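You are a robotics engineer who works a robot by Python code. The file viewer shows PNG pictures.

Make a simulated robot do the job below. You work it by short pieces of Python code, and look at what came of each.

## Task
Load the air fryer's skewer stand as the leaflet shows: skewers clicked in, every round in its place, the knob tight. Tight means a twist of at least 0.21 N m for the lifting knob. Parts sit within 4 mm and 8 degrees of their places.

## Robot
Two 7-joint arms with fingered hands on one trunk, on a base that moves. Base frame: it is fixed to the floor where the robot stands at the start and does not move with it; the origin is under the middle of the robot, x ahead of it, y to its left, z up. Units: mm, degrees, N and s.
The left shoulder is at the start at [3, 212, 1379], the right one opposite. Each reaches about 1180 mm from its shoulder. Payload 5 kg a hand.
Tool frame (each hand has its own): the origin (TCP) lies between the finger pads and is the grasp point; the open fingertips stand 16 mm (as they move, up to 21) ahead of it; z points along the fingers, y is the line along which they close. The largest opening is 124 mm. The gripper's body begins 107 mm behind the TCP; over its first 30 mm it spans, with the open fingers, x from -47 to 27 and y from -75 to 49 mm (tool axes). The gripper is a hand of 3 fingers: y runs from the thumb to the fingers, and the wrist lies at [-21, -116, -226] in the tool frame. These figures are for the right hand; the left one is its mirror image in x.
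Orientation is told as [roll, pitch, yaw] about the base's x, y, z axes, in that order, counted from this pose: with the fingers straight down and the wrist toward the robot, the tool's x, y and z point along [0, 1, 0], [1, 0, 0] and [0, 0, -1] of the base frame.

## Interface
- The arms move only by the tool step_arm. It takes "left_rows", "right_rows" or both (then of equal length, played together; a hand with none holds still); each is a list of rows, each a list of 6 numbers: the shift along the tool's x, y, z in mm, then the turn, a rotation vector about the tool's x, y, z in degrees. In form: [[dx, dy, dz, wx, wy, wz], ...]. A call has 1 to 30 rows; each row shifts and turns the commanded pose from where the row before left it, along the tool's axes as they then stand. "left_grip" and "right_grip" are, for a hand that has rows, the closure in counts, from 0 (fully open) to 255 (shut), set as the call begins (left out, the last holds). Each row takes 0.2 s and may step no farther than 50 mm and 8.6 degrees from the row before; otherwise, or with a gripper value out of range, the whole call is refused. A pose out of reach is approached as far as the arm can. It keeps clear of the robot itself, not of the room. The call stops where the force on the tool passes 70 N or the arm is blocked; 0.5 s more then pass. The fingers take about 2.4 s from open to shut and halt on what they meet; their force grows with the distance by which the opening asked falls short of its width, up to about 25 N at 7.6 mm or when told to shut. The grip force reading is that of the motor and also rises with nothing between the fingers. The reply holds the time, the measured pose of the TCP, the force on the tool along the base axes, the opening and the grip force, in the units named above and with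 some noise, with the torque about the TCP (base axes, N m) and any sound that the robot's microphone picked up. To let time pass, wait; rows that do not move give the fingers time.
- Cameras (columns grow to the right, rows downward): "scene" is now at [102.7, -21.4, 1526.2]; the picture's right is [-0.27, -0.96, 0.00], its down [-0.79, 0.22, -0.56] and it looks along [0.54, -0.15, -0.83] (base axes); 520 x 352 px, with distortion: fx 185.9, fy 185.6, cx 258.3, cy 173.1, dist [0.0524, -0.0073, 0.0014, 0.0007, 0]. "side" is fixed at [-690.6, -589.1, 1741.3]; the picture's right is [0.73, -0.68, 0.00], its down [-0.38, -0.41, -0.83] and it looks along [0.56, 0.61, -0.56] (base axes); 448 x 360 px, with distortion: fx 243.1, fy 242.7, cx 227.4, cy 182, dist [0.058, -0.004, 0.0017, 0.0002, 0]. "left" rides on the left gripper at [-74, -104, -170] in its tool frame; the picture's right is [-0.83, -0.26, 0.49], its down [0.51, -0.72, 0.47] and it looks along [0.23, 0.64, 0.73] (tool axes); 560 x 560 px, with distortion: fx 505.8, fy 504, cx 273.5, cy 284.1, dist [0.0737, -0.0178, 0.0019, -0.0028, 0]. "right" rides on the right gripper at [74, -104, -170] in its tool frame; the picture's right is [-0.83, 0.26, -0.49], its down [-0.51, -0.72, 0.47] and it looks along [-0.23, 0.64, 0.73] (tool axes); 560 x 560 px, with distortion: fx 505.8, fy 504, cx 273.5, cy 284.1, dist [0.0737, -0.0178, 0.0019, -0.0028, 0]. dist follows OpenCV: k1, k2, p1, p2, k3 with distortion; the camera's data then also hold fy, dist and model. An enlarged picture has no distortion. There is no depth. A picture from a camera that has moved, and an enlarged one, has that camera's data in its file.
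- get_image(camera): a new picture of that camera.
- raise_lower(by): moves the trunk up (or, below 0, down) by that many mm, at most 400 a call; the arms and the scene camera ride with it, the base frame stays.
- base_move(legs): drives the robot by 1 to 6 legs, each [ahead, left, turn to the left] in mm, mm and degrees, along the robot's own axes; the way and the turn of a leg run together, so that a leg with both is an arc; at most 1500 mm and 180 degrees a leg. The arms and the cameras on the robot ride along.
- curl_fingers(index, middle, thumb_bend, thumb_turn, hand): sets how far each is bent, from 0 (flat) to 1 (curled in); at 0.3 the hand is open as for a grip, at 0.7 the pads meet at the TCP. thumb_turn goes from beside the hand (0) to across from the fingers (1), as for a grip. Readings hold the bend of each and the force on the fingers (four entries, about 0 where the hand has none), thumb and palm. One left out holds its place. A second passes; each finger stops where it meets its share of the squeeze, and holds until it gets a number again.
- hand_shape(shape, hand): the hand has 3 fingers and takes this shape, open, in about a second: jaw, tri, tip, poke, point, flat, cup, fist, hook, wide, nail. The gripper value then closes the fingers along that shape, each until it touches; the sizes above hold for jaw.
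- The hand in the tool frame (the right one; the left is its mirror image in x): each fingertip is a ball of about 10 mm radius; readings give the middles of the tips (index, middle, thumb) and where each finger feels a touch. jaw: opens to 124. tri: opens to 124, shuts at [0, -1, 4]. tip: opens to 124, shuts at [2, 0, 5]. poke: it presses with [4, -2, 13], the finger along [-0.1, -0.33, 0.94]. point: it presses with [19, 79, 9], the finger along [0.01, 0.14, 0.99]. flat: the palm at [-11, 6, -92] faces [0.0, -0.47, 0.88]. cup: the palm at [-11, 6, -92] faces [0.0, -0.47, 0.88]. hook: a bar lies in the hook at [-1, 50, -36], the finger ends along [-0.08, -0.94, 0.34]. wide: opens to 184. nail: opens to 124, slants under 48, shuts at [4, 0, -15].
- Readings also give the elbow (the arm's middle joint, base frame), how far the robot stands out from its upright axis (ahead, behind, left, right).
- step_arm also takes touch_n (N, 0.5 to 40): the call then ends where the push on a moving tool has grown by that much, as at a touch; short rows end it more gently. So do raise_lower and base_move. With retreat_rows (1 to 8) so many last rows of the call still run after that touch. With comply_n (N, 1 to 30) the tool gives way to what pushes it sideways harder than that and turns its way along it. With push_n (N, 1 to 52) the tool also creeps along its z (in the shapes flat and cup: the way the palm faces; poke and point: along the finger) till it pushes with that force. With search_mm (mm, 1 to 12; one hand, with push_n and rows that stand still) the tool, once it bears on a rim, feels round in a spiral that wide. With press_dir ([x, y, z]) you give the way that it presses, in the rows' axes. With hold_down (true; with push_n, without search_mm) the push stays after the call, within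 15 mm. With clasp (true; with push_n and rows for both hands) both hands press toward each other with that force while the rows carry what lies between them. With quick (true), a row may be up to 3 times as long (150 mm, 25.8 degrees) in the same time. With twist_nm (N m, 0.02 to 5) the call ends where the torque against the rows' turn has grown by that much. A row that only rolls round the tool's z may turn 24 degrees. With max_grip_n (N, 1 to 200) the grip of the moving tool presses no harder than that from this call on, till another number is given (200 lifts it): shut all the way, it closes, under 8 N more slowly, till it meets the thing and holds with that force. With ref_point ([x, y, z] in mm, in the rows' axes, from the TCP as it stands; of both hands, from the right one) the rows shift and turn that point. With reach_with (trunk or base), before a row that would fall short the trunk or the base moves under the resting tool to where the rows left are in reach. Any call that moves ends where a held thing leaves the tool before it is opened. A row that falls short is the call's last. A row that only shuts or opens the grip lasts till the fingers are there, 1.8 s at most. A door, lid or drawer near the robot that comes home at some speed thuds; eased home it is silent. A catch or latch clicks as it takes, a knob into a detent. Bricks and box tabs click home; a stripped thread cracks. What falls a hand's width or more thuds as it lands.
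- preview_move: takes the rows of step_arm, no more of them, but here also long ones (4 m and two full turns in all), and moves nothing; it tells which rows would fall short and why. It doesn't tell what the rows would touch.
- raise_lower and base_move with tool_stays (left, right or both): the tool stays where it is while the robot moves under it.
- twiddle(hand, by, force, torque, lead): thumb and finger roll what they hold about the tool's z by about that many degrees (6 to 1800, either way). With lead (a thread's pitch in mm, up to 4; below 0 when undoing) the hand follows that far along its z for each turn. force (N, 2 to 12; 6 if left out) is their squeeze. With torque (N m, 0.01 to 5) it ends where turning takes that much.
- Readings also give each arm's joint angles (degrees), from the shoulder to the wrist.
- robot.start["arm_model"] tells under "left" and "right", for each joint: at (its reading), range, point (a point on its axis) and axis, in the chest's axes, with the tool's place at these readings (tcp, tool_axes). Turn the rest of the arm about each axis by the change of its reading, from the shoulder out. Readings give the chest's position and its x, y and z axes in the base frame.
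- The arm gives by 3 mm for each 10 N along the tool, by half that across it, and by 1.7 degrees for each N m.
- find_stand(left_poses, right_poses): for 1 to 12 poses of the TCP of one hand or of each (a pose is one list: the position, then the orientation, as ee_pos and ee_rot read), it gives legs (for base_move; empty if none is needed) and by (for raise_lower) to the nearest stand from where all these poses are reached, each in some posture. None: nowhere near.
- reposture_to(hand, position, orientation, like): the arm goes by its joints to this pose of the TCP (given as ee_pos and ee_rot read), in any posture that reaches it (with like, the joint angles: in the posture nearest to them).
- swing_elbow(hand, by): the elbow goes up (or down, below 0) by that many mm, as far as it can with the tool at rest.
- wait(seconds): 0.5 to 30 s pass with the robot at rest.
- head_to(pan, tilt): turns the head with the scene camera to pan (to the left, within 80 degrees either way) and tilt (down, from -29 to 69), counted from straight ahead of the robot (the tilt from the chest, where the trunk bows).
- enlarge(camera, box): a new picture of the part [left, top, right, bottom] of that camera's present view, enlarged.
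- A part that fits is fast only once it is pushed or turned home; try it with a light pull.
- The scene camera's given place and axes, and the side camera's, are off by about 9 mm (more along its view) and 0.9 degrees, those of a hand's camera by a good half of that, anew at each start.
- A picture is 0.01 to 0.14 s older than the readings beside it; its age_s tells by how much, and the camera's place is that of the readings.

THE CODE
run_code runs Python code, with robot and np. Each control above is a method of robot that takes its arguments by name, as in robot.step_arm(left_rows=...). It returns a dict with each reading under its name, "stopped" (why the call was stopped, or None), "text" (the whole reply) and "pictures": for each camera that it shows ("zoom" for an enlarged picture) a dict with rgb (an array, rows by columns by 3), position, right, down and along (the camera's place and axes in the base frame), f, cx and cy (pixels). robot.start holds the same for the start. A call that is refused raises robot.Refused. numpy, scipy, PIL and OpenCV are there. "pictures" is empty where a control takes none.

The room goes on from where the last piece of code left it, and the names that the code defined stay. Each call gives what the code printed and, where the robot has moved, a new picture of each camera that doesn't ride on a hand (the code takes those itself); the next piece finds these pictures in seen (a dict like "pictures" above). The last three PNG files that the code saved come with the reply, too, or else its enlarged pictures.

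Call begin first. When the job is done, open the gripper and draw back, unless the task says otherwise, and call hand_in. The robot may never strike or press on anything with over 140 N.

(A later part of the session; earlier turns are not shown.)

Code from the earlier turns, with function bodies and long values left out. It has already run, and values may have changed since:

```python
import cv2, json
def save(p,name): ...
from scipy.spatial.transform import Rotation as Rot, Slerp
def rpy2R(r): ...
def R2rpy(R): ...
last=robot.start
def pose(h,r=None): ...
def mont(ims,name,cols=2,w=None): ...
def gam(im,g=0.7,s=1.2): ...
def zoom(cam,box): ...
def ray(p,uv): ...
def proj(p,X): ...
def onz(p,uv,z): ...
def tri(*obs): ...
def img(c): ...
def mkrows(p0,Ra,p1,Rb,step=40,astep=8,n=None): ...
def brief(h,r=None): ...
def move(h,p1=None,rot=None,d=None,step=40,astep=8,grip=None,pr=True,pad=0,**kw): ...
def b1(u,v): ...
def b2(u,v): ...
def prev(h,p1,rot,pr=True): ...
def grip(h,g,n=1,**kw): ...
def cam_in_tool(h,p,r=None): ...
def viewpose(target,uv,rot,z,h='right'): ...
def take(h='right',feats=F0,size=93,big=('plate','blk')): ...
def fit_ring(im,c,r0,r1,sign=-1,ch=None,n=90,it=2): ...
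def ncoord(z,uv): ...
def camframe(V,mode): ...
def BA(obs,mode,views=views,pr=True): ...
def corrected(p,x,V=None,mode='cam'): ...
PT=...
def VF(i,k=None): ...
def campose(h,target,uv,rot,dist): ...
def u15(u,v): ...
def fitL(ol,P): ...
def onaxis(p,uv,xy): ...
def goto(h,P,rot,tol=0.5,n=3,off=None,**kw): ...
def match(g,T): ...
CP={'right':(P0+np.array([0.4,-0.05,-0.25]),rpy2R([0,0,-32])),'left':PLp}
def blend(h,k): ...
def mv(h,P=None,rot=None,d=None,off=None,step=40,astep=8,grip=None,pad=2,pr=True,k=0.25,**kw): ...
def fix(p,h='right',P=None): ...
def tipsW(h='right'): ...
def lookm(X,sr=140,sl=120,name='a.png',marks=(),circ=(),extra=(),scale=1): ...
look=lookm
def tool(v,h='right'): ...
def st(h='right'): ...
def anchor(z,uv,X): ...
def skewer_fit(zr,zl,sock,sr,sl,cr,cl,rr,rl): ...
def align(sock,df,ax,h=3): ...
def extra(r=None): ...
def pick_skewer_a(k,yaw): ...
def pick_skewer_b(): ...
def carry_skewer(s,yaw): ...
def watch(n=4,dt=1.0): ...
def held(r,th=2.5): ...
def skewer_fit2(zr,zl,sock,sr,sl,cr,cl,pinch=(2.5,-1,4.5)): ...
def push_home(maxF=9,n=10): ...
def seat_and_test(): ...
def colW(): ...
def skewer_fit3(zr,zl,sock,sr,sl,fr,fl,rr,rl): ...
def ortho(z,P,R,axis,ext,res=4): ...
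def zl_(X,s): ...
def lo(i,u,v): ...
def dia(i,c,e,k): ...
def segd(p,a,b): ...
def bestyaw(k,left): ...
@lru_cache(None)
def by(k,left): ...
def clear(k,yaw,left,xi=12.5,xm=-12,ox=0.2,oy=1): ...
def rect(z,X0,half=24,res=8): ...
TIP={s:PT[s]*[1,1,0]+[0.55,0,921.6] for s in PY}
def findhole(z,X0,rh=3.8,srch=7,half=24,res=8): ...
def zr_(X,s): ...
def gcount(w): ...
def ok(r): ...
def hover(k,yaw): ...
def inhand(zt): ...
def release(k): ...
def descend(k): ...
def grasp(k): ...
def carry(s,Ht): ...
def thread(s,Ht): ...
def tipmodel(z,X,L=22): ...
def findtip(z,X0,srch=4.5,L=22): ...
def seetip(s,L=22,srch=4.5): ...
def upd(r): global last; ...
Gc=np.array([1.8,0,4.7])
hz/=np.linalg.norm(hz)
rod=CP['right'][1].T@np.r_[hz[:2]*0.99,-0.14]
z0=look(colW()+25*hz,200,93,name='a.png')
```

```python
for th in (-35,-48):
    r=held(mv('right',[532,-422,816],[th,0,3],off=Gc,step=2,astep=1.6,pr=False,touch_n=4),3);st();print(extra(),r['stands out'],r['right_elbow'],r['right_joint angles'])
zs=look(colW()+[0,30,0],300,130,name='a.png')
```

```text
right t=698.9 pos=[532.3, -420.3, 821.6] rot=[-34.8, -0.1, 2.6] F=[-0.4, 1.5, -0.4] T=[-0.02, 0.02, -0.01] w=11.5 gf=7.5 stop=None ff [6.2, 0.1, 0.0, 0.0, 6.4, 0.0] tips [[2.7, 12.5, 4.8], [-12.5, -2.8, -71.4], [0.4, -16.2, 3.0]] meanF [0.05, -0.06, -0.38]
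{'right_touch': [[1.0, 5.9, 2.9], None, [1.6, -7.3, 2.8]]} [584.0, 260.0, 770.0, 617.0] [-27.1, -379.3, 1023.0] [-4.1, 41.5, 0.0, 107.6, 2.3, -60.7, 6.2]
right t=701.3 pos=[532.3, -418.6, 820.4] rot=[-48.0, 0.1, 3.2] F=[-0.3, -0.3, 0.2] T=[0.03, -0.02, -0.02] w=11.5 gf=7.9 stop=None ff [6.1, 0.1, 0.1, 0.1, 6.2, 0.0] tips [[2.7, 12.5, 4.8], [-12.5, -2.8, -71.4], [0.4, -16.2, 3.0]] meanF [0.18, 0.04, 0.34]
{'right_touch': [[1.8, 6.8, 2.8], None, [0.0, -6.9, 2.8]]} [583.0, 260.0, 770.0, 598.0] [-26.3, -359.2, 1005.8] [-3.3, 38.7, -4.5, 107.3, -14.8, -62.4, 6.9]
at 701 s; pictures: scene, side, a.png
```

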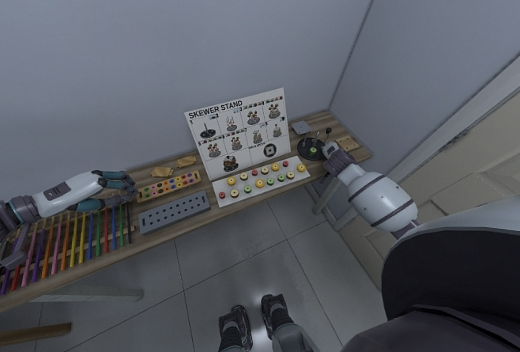

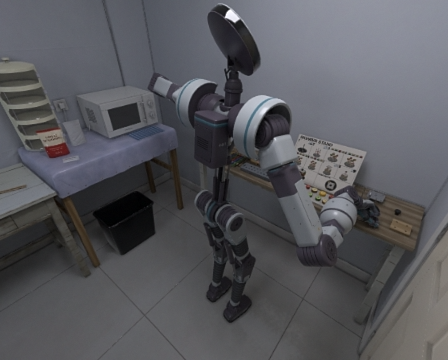

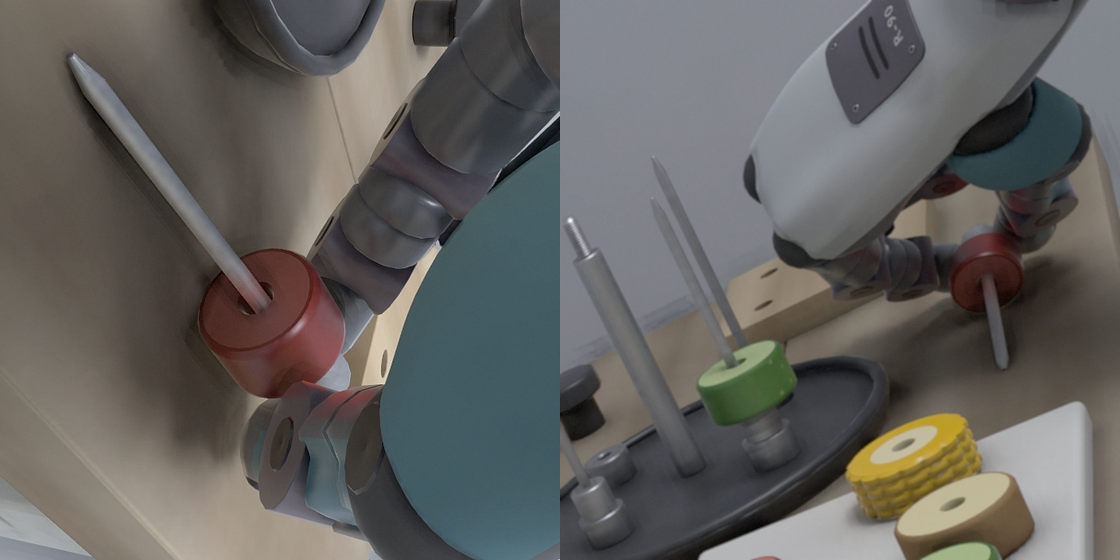

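```python
for th,x in ((-60,527),(-70,524)):
    r=mv('right',[x,-424,816.5],[th,0,3],off=Gc,step=2,astep=1.2,pr=False,touch_n=3);st();print(extra(),r['stands out'],r['right_elbow'],r['right_joint angles'])
    held(r,3)
zs=look(colW()+[0,30,0],400,130,name='a.png')
```

```text
right t=704.1 pos=[525.1, -421.1, 821.2] rot=[-59.8, -0.2, 2.7] F=[0.4, -0.5, 0.4] T=[0.01, 0.01, 0.02] w=11.5 gf=7.8 stop=None ff [6.1, 0.0, 0.0, 0.1, 6.2, 0.0] tips [[2.7, 12.5, 4.8], [-12.5, -2.8, -71.4], [0.8, -16.4, 2.2]] meanF [-0.19, 0.04, -0.22]
{'right_touch': [[1.2, 6.3, 3.9], None, [-0.2, -7.2, 3.2]]} [577.0, 260.0, 770.0, 591.0] [-29.5, -341.2, 992.0] [-3.4, 36.2, -8.0, 105.7, -30.6, -63.6, 8.5]
right t=706.5 pos=[524.5, -421.7, 818.6] rot=[-69.8, 0.1, 3.0] F=[1.5, -0.9, 0.4] T=[0.04, 0.0, 0.02] w=11.5 gf=7.7 stop=None ff [6.2, 0.0, 0.0, 0.0, 6.2, 0.0] tips [[2.7, 12.5, 4.8], [-12.5, -2.8, -71.4], [0.8, -16.4, 2.2]] meanF [-0.32, -0.25, -0.1]
{'right_touch': [[0.9, 5.6, 2.6], None, [0.0, -7.7, 3.1]]} [573.0, 260.0, 770.0, 590.0] [-27.9, -329.4, 982.5] [-3.0, 34.7, -11.2, 102.9, -42.9, -64.5, 9.6]
at 707 s; pictures: scene, side, a.png
```

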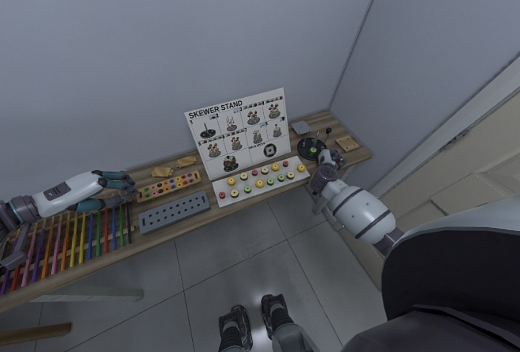

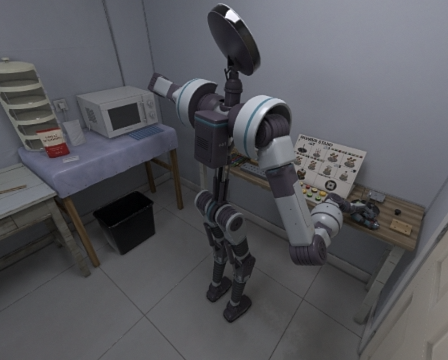

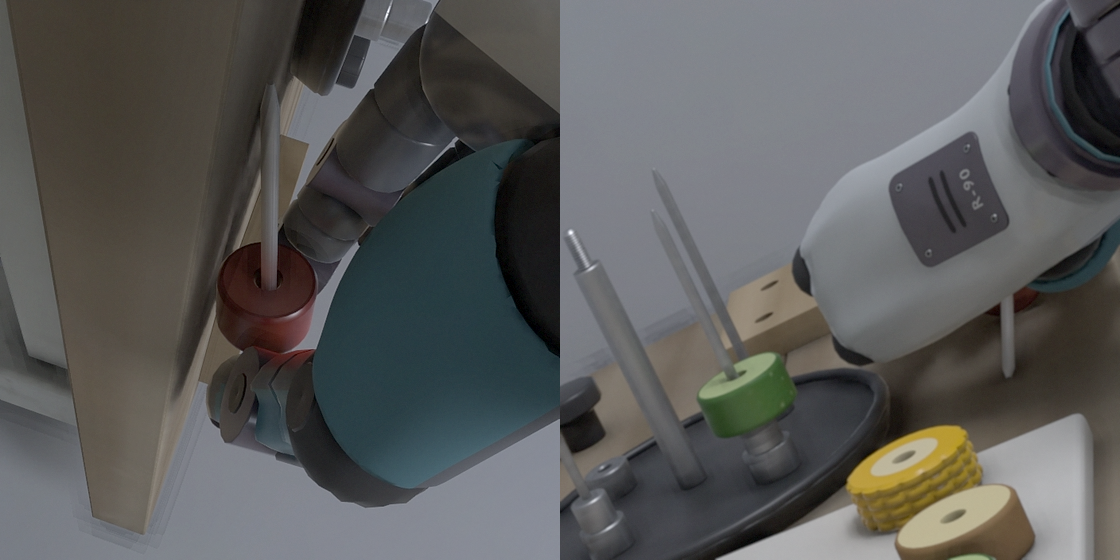

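```python
Gc=np.array([1.0,-0.5,3.3])
held(mv('right',colW()+[0,-2,12],[-60,0,3],off=Gc,step=2,astep=2,pr=False),3)
held(mv('right',[535,-410,850],[-10,0,5],off=Gc,step=4,astep=3,pr=False),3);print(extra(),last['right_elbow'],last['stands out'])
r=upd(robot.swing_elbow(hand='right',by=-60));print(r['stopped'],r['right_elbow'],r['stands out'],r['right_joint angles'],pose('right')[0]-CP['right'][0],r['right_finger forces'])
held(mv('right',[535,-385,860],[28,0,12],off=Gc,step=4,astep=3,pr=False,pad=4),3);st();print(extra(),last['right_elbow'],last['stands out'])
zs=look(colW()+[0,0,35],400,130,name='a.png',marks=[colW()])
```

```text
{'right_touch': [[1.3, 5.9, 4.7], None, [-0.1, -7.4, 2.4]]} [-22.7, -419.3, 1059.1] [589.0, 260.0, 770.0, 660.0]
None [-15.5, -352.2, 998.0] [589.0, 260.0, 770.0, 622.0] [-1.1, 35.8, 16.2, 105.5, 34.8, -66.6, -11.9] [-1.1  -0.55  0.33] [6.2, 0.0, 0.1, 0.0, 6.2, 0.0]
right t=717.4 pos=[535.6, -386.7, 864.0] rot=[27.9, 0.0, 11.8] F=[-0.4, -0.5, -0.6] T=[0.01, 0.03, -0.04] w=9.1 gf=7.5 stop=None ff [6.1, 0.0, 0.0, 0.0, 6.2, 0.0] tips [[2.7, 12.5, 4.8], [-12.5, -2.8, -71.4], [0.2, -16.3, 3.9]] meanF [0.18, -0.04, -0.01]
{'right_touch': [[1.3, 6.3, 5.0], None, [0.3, -6.8, 2.2]]} [41.9, -364.7, 1009.6] [604.0, 260.0, 770.0, 753.0]
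at 717 s; pictures: scene, side, a.png
```

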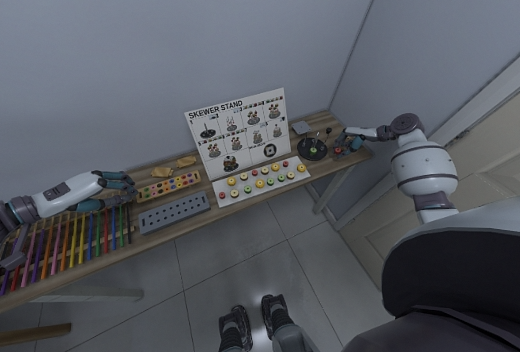

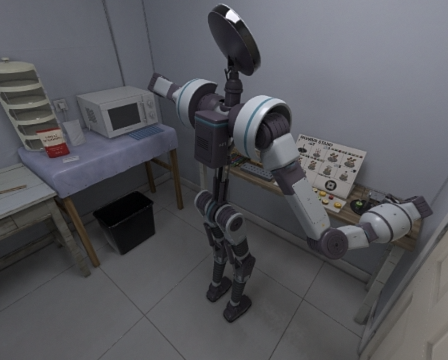

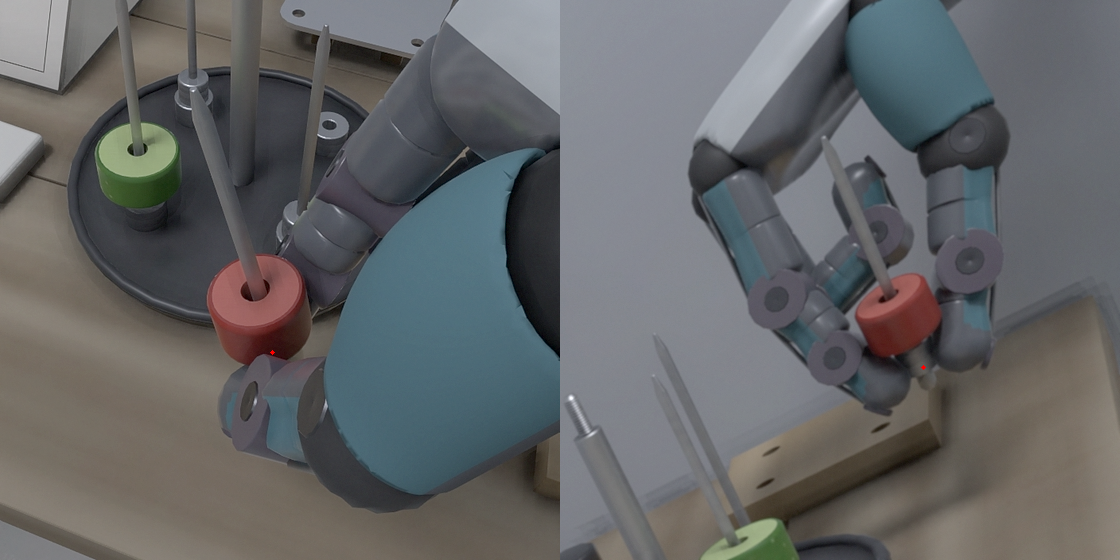

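```python
rotL=[0,-38,-56];PLo=np.array([535,-85,945.])
prev('left',PLo,rotL)
r=mv('left',[480,150,1000],[0,-34,-57],step=30,astep=5);print(r['left_elbow'],r['left_joint angles'])
r=mv('left',PLo,rotL,step=25,astep=5);print(r['left_elbow'],r['left_joint angles'])
upd(robot.wait(seconds=1));CP['left']=pose('left');st()
za=zl_(np.array([625,-335,865.]),200);im=gam(za['rgb']).copy()
for k_,X in list(TIP.items())+[('p',PT['post']),('s',PT['sF'])]:
    u,v=proj(za,X);cv2.circle(im,(int(round(u)),int(round(v))),2,(255,0,0),-1)
mont([cv2.resize(im,None,fx=1.5,fy=1.5,interpolation=cv2.INTER_CUBIC),gam(img('left')['rgb'])],'a.png')
```

```text
[535. -85. 945.] [0, -38, -56] every row is in reach
left t=721.0 pos=[480.8, 149.1, 1001.3] rot=[0.4, -34.1, -57.5] F=[0.7, -0.4, -0.2] T=[-0.01, -0.01, -0.01] w=5.0 gf=0.0 stop=None 
[198.0, 747.8, 1180.5] [48.8, 58.2, -74.8, 129.9, 15.2, -18.8, 41.9]
left t=723.7 pos=[535.8, -84.8, 946.3] rot=[0.4, -37.9, -56.5] F=[0.2, 0.5, -0.1] T=[0.01, -0.01, 0.0] w=5.0 gf=0.1 stop=None 
[280.0, 534.9, 1028.1] [43.4, 25.4, -72.3, 109.8, 3.5, -27.8, 40.5]
right t=724.7 pos=[535.9, -387.1, 863.0] rot=[27.9, 0.0, 11.8] F=[-0.6, 0.1, -0.6] T=[0.05, 0.03, -0.01] w=9.1 gf=7.6 stop=None ff [6.1, 0.0, 0.0, 0.1, 6.2, 0.0] tips [[2.7, 12.5, 4.8], [-12.5, -2.8, -71.4], [0.2, -16.3, 3.9]] meanF [0.32, -0.21, -0.27]
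at 725 s; pictures: scene, side, a.png
```

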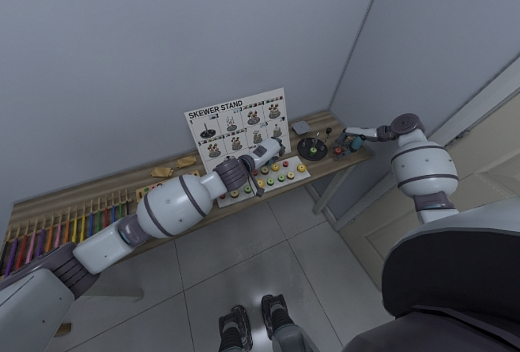

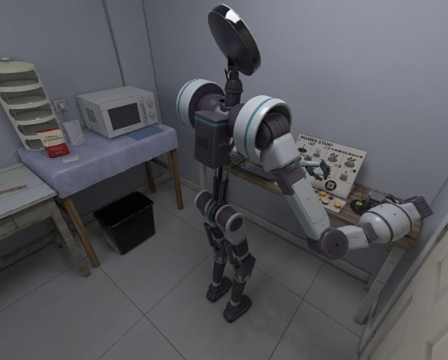

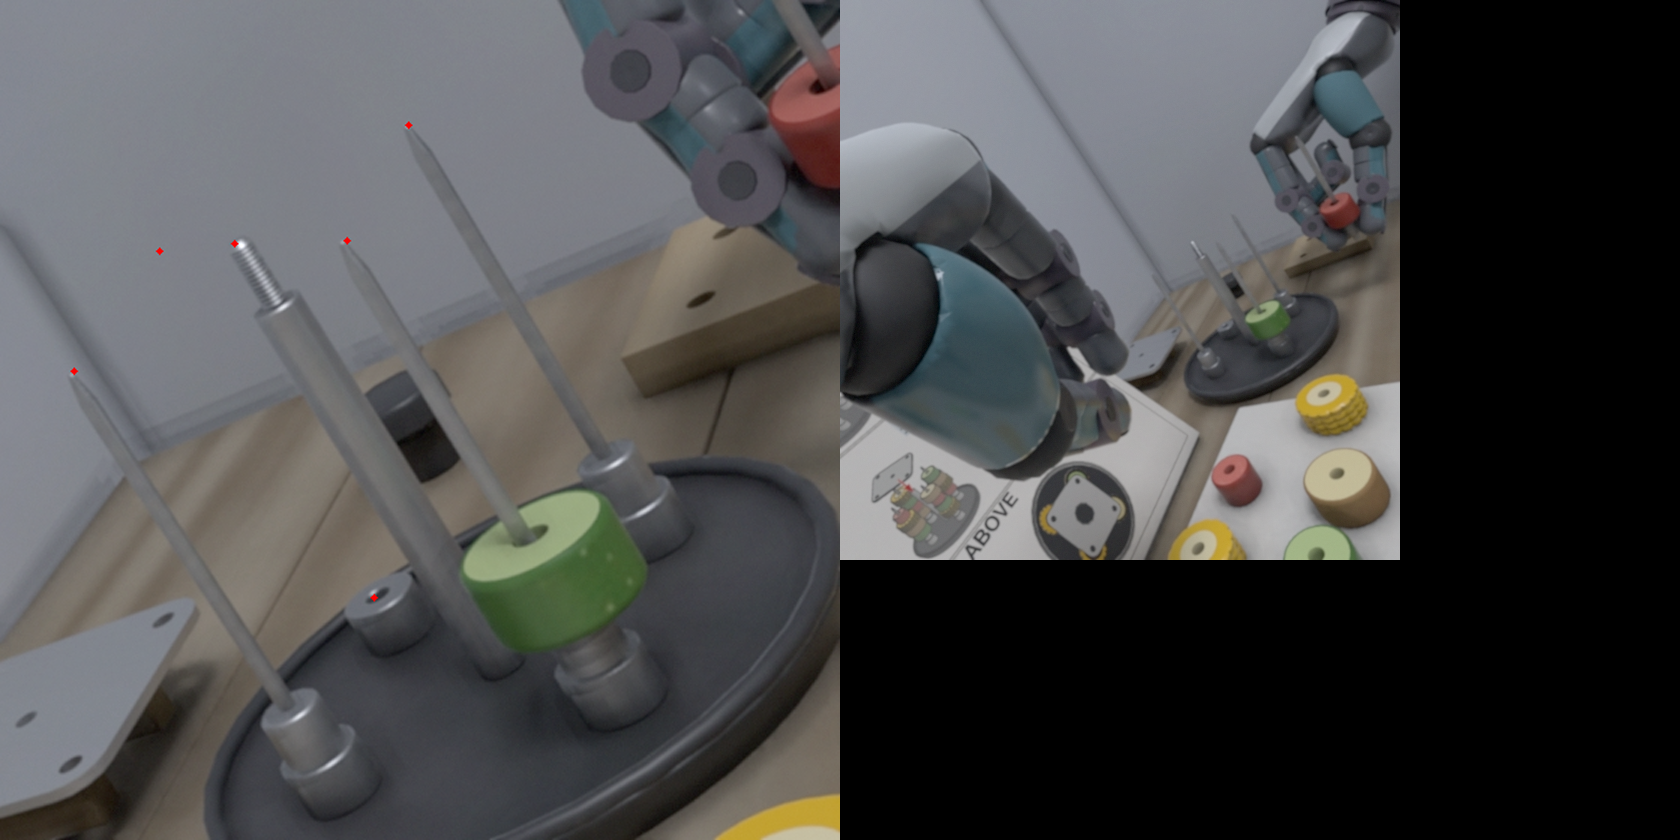

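```python
SF=np.r_[TIP['sF'][:2],821.]
held(mv('right',[540,-375,950],off=Gc,step=6,pr=False),3)
r=held(mv('right',SF+[0,0,128],[28,0,22],off=Gc,step=8,astep=3,pr=False),3);print(r['stands out'],r['right_elbow'])
r=held(mv('right',SF+[0,0,42],off=Gc,step=4,pr=False,touch_n=2.5,pad=4),3);st();print(extra(),r['stands out'])
zr1=zr_(colW()+[0,0,35],330);zl1=zl_(colW()+[0,0,28],170)
ims=[]
for z in (zr1,zl1):
    im=cv2.resize(gam(z['rgb']),None,fx=1.5,fy=1.5,interpolation=cv2.INTER_CUBIC)
    for X in (SF,colW()):
        u,v=proj(z,X)*1.5+0.25;cv2.circle(im,(int(round(u)),int(round(v))),2,(0,255,0),-1)
    ims.append(im)
mont(ims,'a.png')
```

```text
[752.0, 260.0, 467.0, 735.0] [199.8, -366.2, 1066.3]
right t=739.0 pos=[673.3, -347.8, 866.4] rot=[27.9, 0.1, 22.2] F=[0.5, -0.3, -0.3] T=[-0.04, 0.01, 0.02] w=8.8 gf=7.2 stop=None ff [6.2, 0.1, 0.1, 0.0, 6.3, 0.1] tips [[2.7, 12.5, 4.8], [-12.5, -2.8, -71.4], [0.3, -15.4, 4.5]] meanF [-0.04, 0.0, -0.17]
{'right_touch': [[0.3, 5.4, 4.1], None, [0.0, -6.8, 3.4]]} [751.0, 260.0, 467.0, 731.0]
at 739 s; pictures: scene, side, a.png
```

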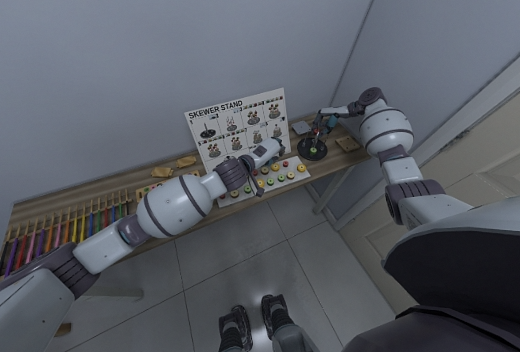

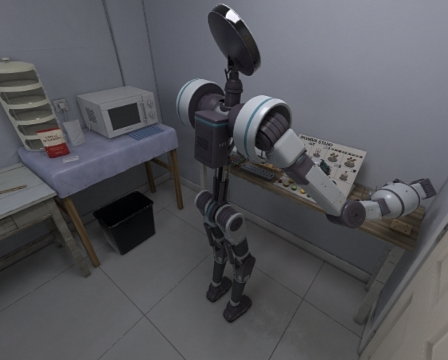

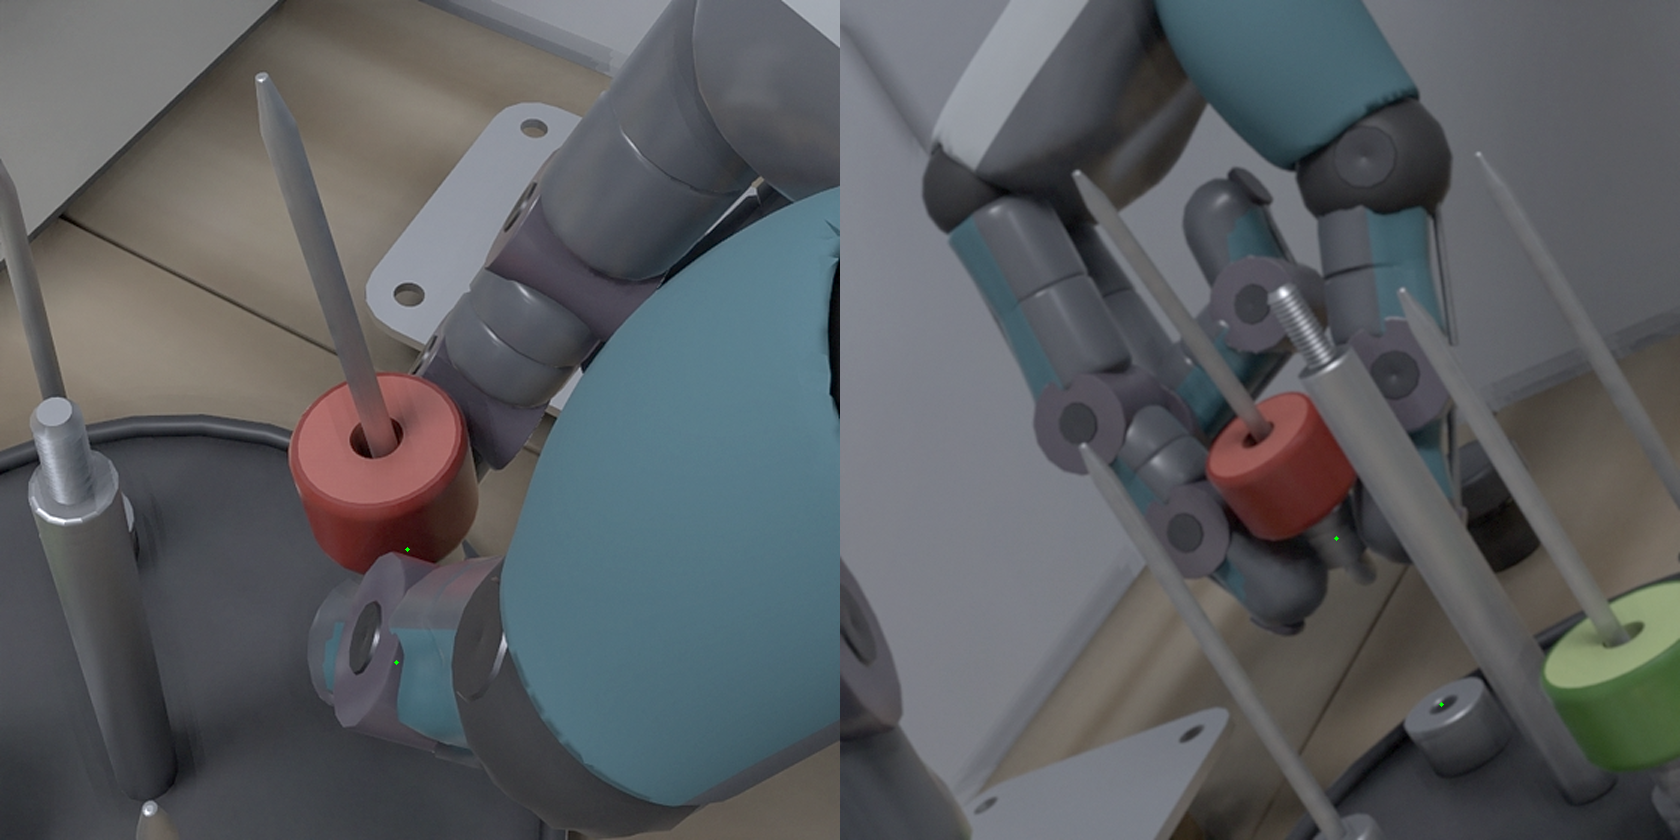

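```python
POST=np.r_[np.mean([TIP[s][:2] for s in TIP],0),922.]
a=anchor(zr1,u15(56,412),POST);b=anchor(zl1,u15(605,705),SF);print(a['position']-zr1['position'],b['position']-zl1['position'],proj(b,POST)*1.5)
T,e=tri((a,u15(262,78)),(b,u15(237,174)));print('tip',T-SF,e)
n1=np.cross(ray(a,u15(262,78))[1],ray(a,u15(382,440))[1]);n2=np.cross(ray(b,u15(237,174))[1],ray(b,u15(527,580))[1])
ax=np.cross(n1,n2);ax/=np.linalg.norm(ax);ax*=np.sign(ax[2])
o,v=ray(b,u15(527,580));n1/=np.linalg.norm(n1);F=o+v*((a['position']-o)@n1)/(v@n1)
print('tilt',np.degrees(ax[:2]),'foot',F-SF,'len',np.linalg.norm(T-F),'pinch',colW()-SF)
off=align(SF,F-SF,ax,h=10);print(off,R2rpy(CP['right'][1]),last['stands out']);held(last,3)
held(mv('right',SF+[0,0,3.5],off=off,step=1.5,k=0,pr=False,pad=4,touch_n=2),3);st()
zs=look(SF+[0,0,15],330,93)
```

```text
[-0.15 -1.16 -0.77] [0.63 0.16 0.66] [448.17 290.66]
tip [ -8.81  18.71 135.56] [0.8, 0.8]
tilt [-6.12 12.19] foot [ 2.86 -3.69 30.14] len 108.39792756533384 pinch [-0.12  0.43 42.24]
[-9.03  0.72 11.66] [41.57  1.12 22.23] [757.0, 260.0, 467.0, 760.0]
right t=744.3 pos=[671.4, -348.4, 838.9] rot=[41.5, 1.4, 22.3] F=[-0.4, 0.8, 0.0] T=[0.01, 0.0, -0.01] w=8.8 gf=8.4 stop=None ff [6.0, 0.0, 0.0, 0.0, 6.1, 0.0] tips [[2.7, 12.5, 4.8], [-12.5, -2.8, -71.4], [0.3, -15.4, 4.5]] meanF [-0.09, 0.01, -0.47]
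at 744 s; pictures: scene, side, a.png
```

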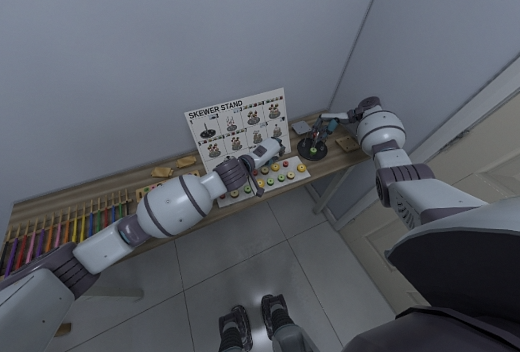

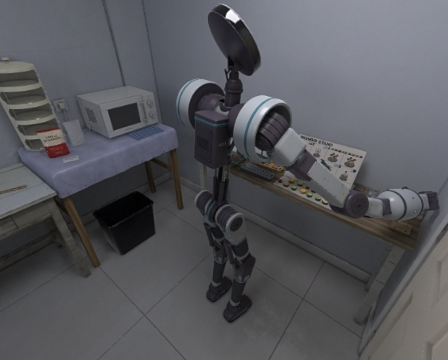

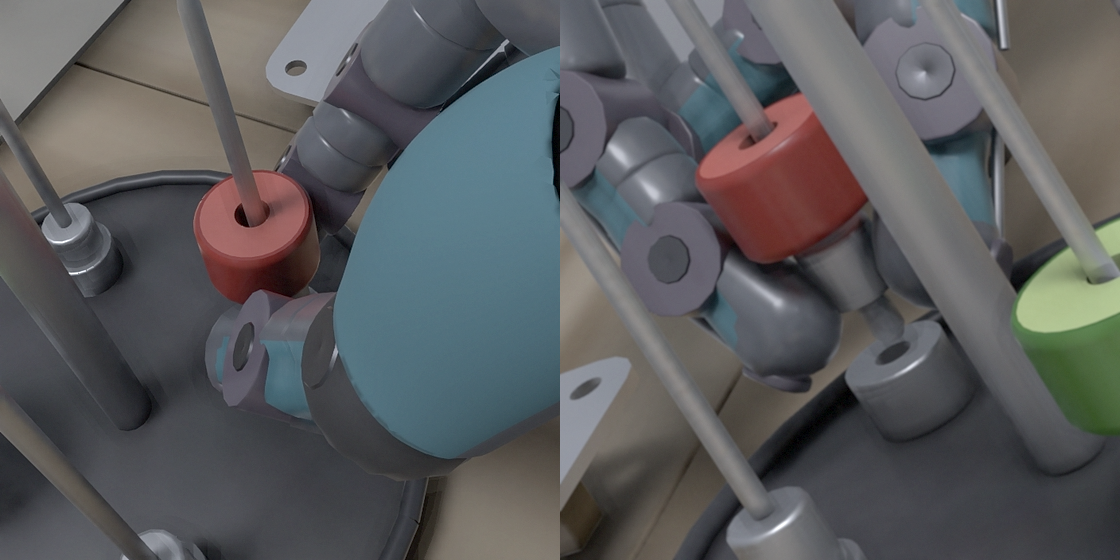

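```python
import inspect
print(CP, off, SF)
st()
```

```text
{'right': (array([ 672.37, -348.54,  839.23]), array([[-0.27,  0.93, -0.26],
       [ 0.7 ,  0.38,  0.61],
       [ 0.66, -0.02, -0.75]])), 'left': (array([535.9, -85.3, 946.2]), array([[ 0.83,  0.44,  0.34],
       [ 0.56, -0.66, -0.51],
       [ 0.01,  0.61, -0.79]]))} [-9.03  0.72 11.66] [ 672.39 -347.47  821.  ]
right t=744.3 pos=[671.4, -348.4, 838.9] rot=[41.5, 1.4, 22.3] F=[-0.4, 0.8, 0.0] T=[0.01, 0.0, -0.01] w=8.8 gf=8.4 stop=None ff [6.0, 0.0, 0.0, 0.0, 6.1, 0.0] tips [[2.7, 12.5, 4.8], [-12.5, -2.8, -71.4], [0.3, -15.4, 4.5]] meanF [-0.09, 0.01, -0.47]
at 744 s; pictures: none, as the robot has not moved
```

```python
zs=look(SF+[0,0,8],sr=200,sl=93,marks=[SF])
print(zs[1]['position'],zs[1]['along'],zs[1]['f'])
```

```text
[ 365.86   32.43 1018.97] [ 0.72 -0.67 -0.2 ] 3042.6
at 744 s; pictures: a.png
```

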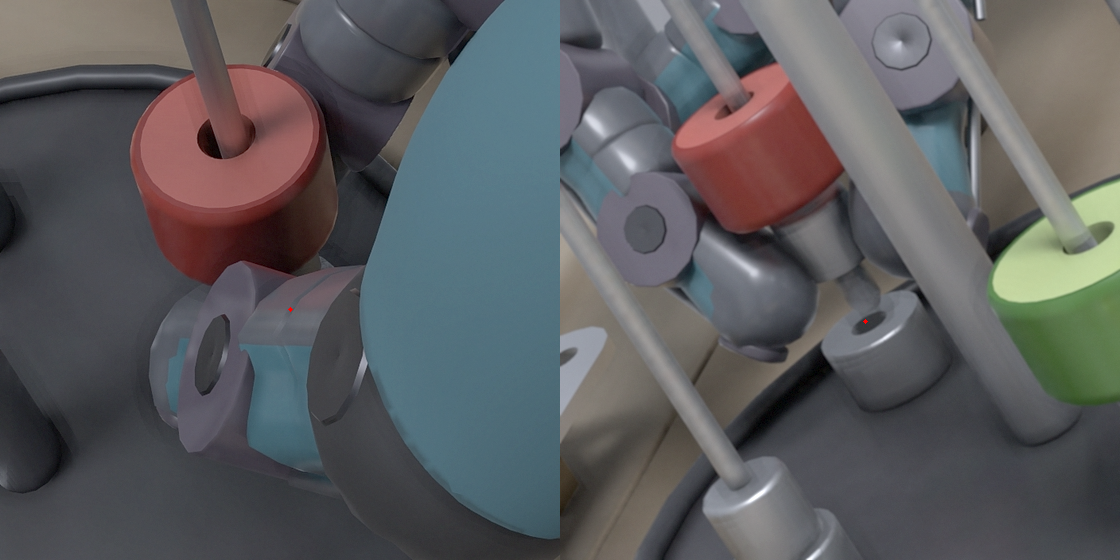

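```python
zl=zs[1];zr=zs[0]
def crop_up(z,c,half=90,s=3,lines=()):
    im=gam(z['rgb'])[c[1]-half:c[1]+half,c[0]-half:c[0]+half]
    im=cv2.resize(im,None,fx=s,fy=s,interpolation=cv2.INTER_CUBIC)
    for X in lines:
        u,v=proj(z,X);cv2.circle(im,(int((u-c[0]+half+0.5)*s),int((v-c[1]+half+0.5)*s)),1,(255,0,0),-1)
    return im
ax=[SF+[0,0,h] for h in np.arange(0,100,1.)]
a=crop_up(zl,(295,295),93,3,ax)
b=gam(zl['rgb']).copy();c=gam(zr['rgb']).copy()
for X in ax:
    for im,z in ((b,zl),(c,zr)):
        u,v=proj(z,X);cv2.circle(im,(int(round(u)),int(round(v))),1,(255,0,0),-1)
mont([cv2.resize(a,(560,560)),b,c],'a.png')
```

```text
at 744 s; pictures: a.png
```

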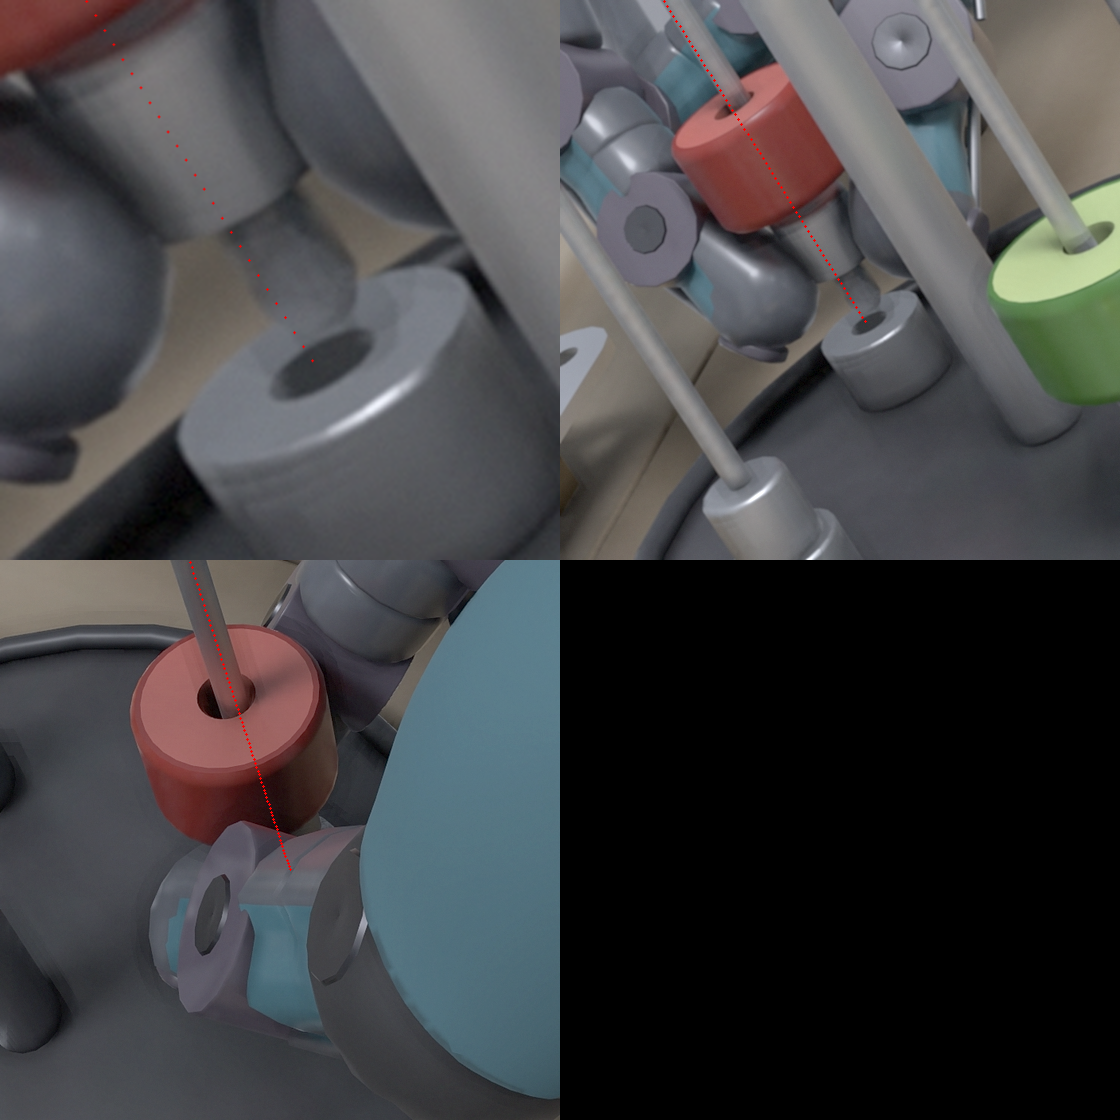

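```python
def hr(z,X):
    d=X-z['position'];d[2]=0;d/=np.linalg.norm(d);return np.array([d[1],-d[0]])
A=np.array([hr(zl,SF),hr(zr,SF)]);print(A,zr['position'])
e=np.linalg.solve(A,[1.6,-0.2]);print('err',e)
mv('right',d=[-e[0],-e[1],-0.8],k=0,pad=3)
zs=look(SF+[0,0,8],sr=200,sl=93,marks=[SF]);zl=zs[1];zr=zs[0]
u,v=proj(zl,SF+[0,0,3]);a=crop_up(zl,(int(u),int(v)),93,3,ax)
c=gam(zr['rgb']).copy()
for X in ax:
    u,v=proj(zr,X);cv2.circle(c,(int(round(u)),int(round(v))),1,(255,0,0),-1)
mont([cv2.resize(a,(560,560)),c],'a.png')
```

```text
[[-0.78 -0.63]
 [ 0.8  -0.61]] [ 603.82 -437.63 1015.97]
err [-1.13 -1.15]
right t=745.2 pos=[673.0, -348.3, 839.0] rot=[41.5, 1.4, 22.3] F=[-0.2, 0.3, -1.6] T=[-0.05, -0.03, 0.02] w=8.8 gf=7.7 stop=None
at 745 s; pictures: scene, side, a.png
```

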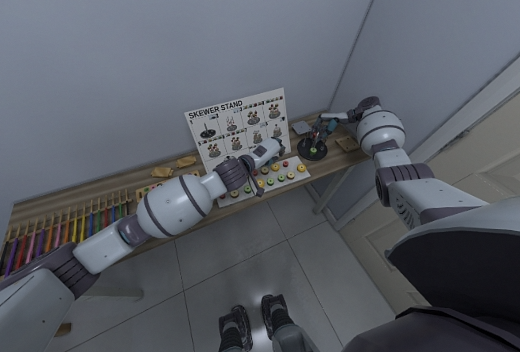

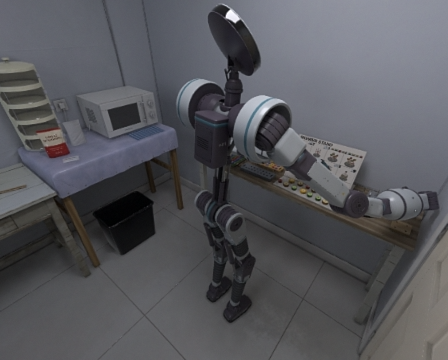

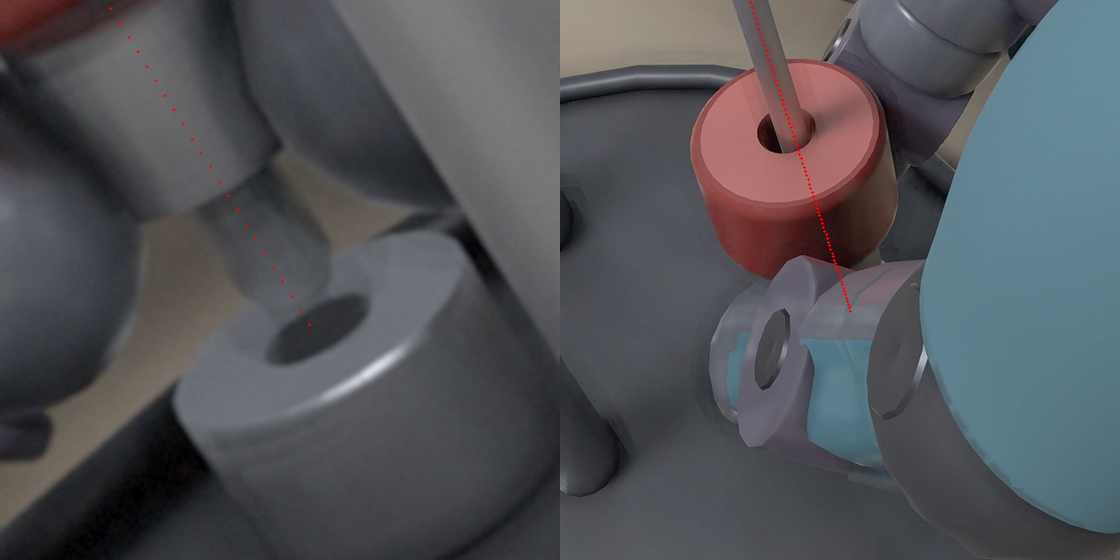

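```python
for i in range(5):
    r=mv('right',d=[0,0,-1.2],step=1.2,k=0,pr=False,pad=3);F=r['right_mean force'];print(r['right_ee_pos'],F,r['right_finger forces'],r.get('heard'))
    if r['stopped'] or F[2]>1.5 or r.get('heard'):break
zs=look(SF+[0,0,8],sr=200,sl=93,marks=[SF])
```

```text
[671.9, -347.9, 839.0] [0.17, 0.05, -0.27] [6.1, 0.0, 0.0, 0.0, 6.2, 0.0] None
[671.9, -348.2, 837.0] [0.18, -0.26, -0.94] [6.1, 0.0, 0.0, 0.0, 6.2, 0.0] None
[672.8, -348.3, 834.3] [0.08, 0.13, -0.63] [6.2, 0.0, 0.0, 0.0, 6.2, 0.0] None
[673.4, -347.7, 832.8] [-0.1, -0.26, -0.31] [6.1, 0.0, 0.1, 0.0, 6.3, 0.1] None
[672.3, -348.1, 833.1] [-0.1, 0.41, -0.39] [6.2, 0.1, 0.1, 0.0, 6.1, 0.0] None
at 751 s; pictures: scene, side, a.png
```

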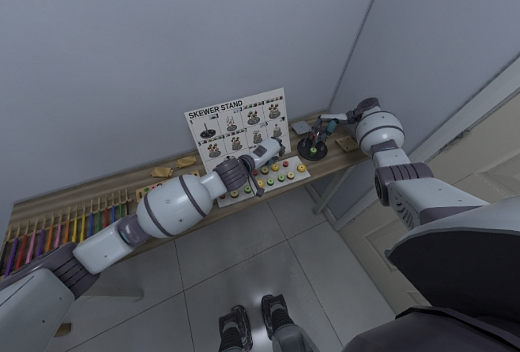

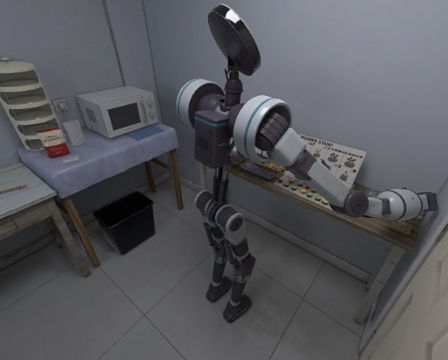

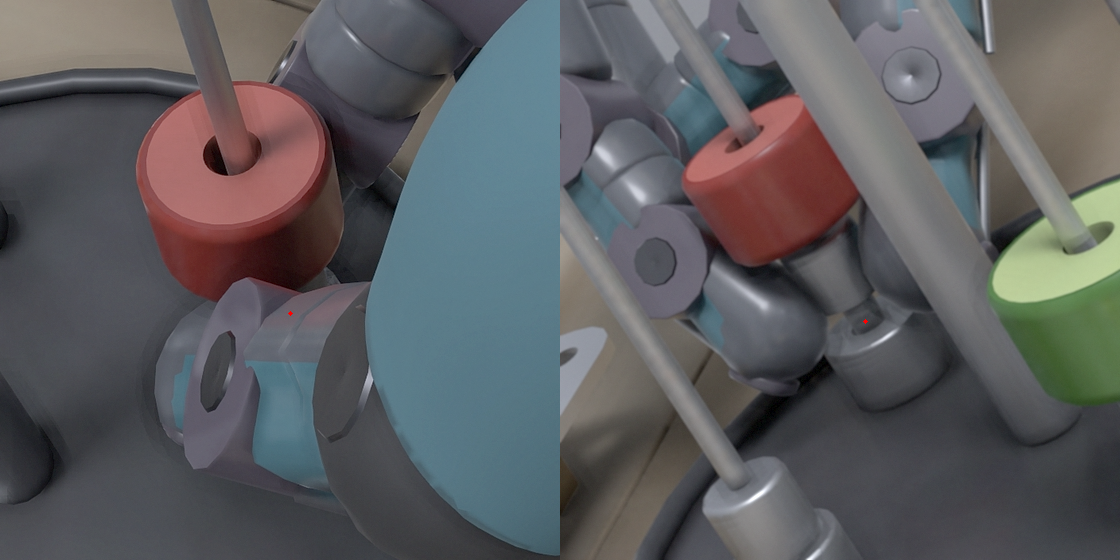

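```python
sn=push_home(maxF=7,n=7);print(sn,last.get('right_touch'),CP['right'][0])
zs=look(SF+[0,0,8],sr=200,sl=93,marks=[SF])
```

```text
[671.7, -347.8, 832.0] [0.44, -0.47, -0.59] [6.1, 0.0, 0.0, 0.0, 6.2, 0.0] None
[672.7, -347.3, 831.3] [-0.35, 0.02, -0.03] [6.1, 0.0, 0.1, 0.0, 6.3, 0.0] None
[673.2, -347.7, 828.6] [-0.69, 0.12, 0.84] [6.1, 0.0, 0.0, 0.0, 6.6, 0.0] None
[673.3, -347.9, 828.0] [-0.66, 0.62, 2.01] [14.7, 0.1, 0.0, 0.0, 15.6, 0.0] None
[672.8, -348.1, 827.5] [-0.85, 0.86, 4.77] [16.0, 0.0, 0.1, 0.0, 16.4, 0.0] None
[672.9, -348.1, 827.6] [-1.2, 1.03, 4.17] [15.7, 0.0, 0.1, 0.1, 16.4, 0.1] None
  [track reset] right [-1.8   0.19  3.37] [-0.27  0.2   0.08]
[671.7, -347.2, 827.4] [-0.7, 2.0, 6.9] [17.1, 0.0, 0.0, 0.0, 17.1, 0.0] None
False [[1.8, 6.4, 3.9], None, [0.7, -7.5, 3.4]] [ 671.7 -347.2  827.4]
at 759 s; pictures: scene, side, a.png
```

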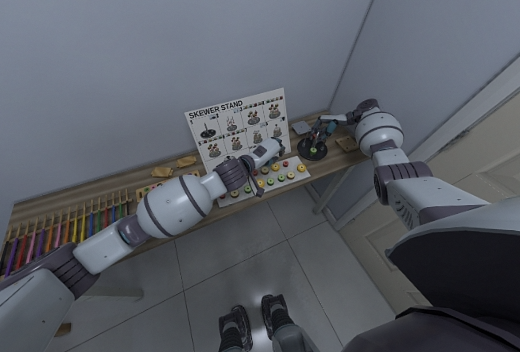

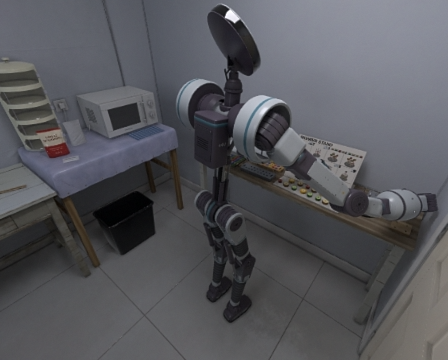

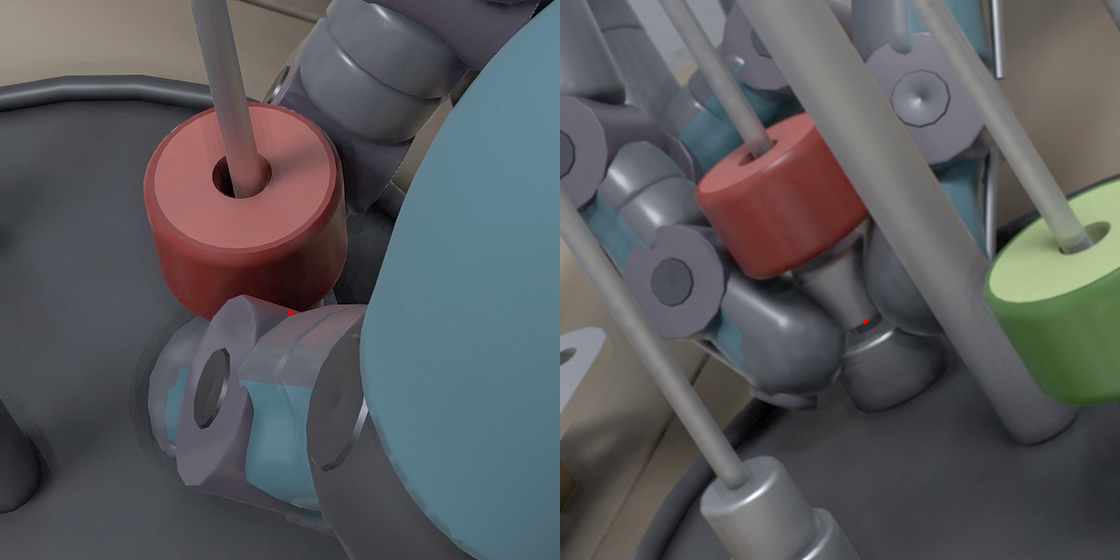

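```python
P,R=CP['right'];R=Rot.from_rotvec(-np.radians([-0.27,0.2,0.08])).as_matrix()@R
CP['right']=(P-np.array([-1.8,0.19,3.37]),R);print(CP['right'][0])
r=mv('right',d=[0,0,2.8],step=1,k=0,pr=False,pad=3);st()
print(gcount(20),gcount(34),gcount(26-12))
r=grip('right',gcount(18),n=4,max_grip_n=9);st();print(r.get('heard'))
zs=look(SF+[0,0,12],sr=260,sl=120,marks=[SF])
```

```text
[ 673.5  -347.39  824.03]
right t=760.2 pos=[671.5, -347.8, 828.0] rot=[41.4, 1.4, 22.3] F=[-1.1, 2.4, 1.7] T=[0.07, -0.03, 0.0] w=11.1 gf=16.7 stop=None ff [15.1, 0.0, 0.1, 0.1, 15.3, 0.1] tips [[3.9, 12.0, 4.0], [-12.5, -2.8, -71.4], [1.5, -15.2, 3.4]] meanF [-1.14, 3.15, 1.56]
214 185 226
right t=761.8 pos=[673.1, -348.2, 828.4] rot=[41.3, 1.4, 22.2] F=[0.4, 0.0, -0.1] T=[-0.02, 0.02, -0.03] w=18.2 gf=0.1 stop=None ff [0.1, 0.0, 0.0, 0.0, 0.1, 0.0] tips [[2.8, 15.3, 3.3], [-12.5, -2.8, -71.4], [-0.6, -17.6, 3.2]] meanF [-0.23, 0.68, 0.38]
None
at 762 s; pictures: scene, side, a.png
```

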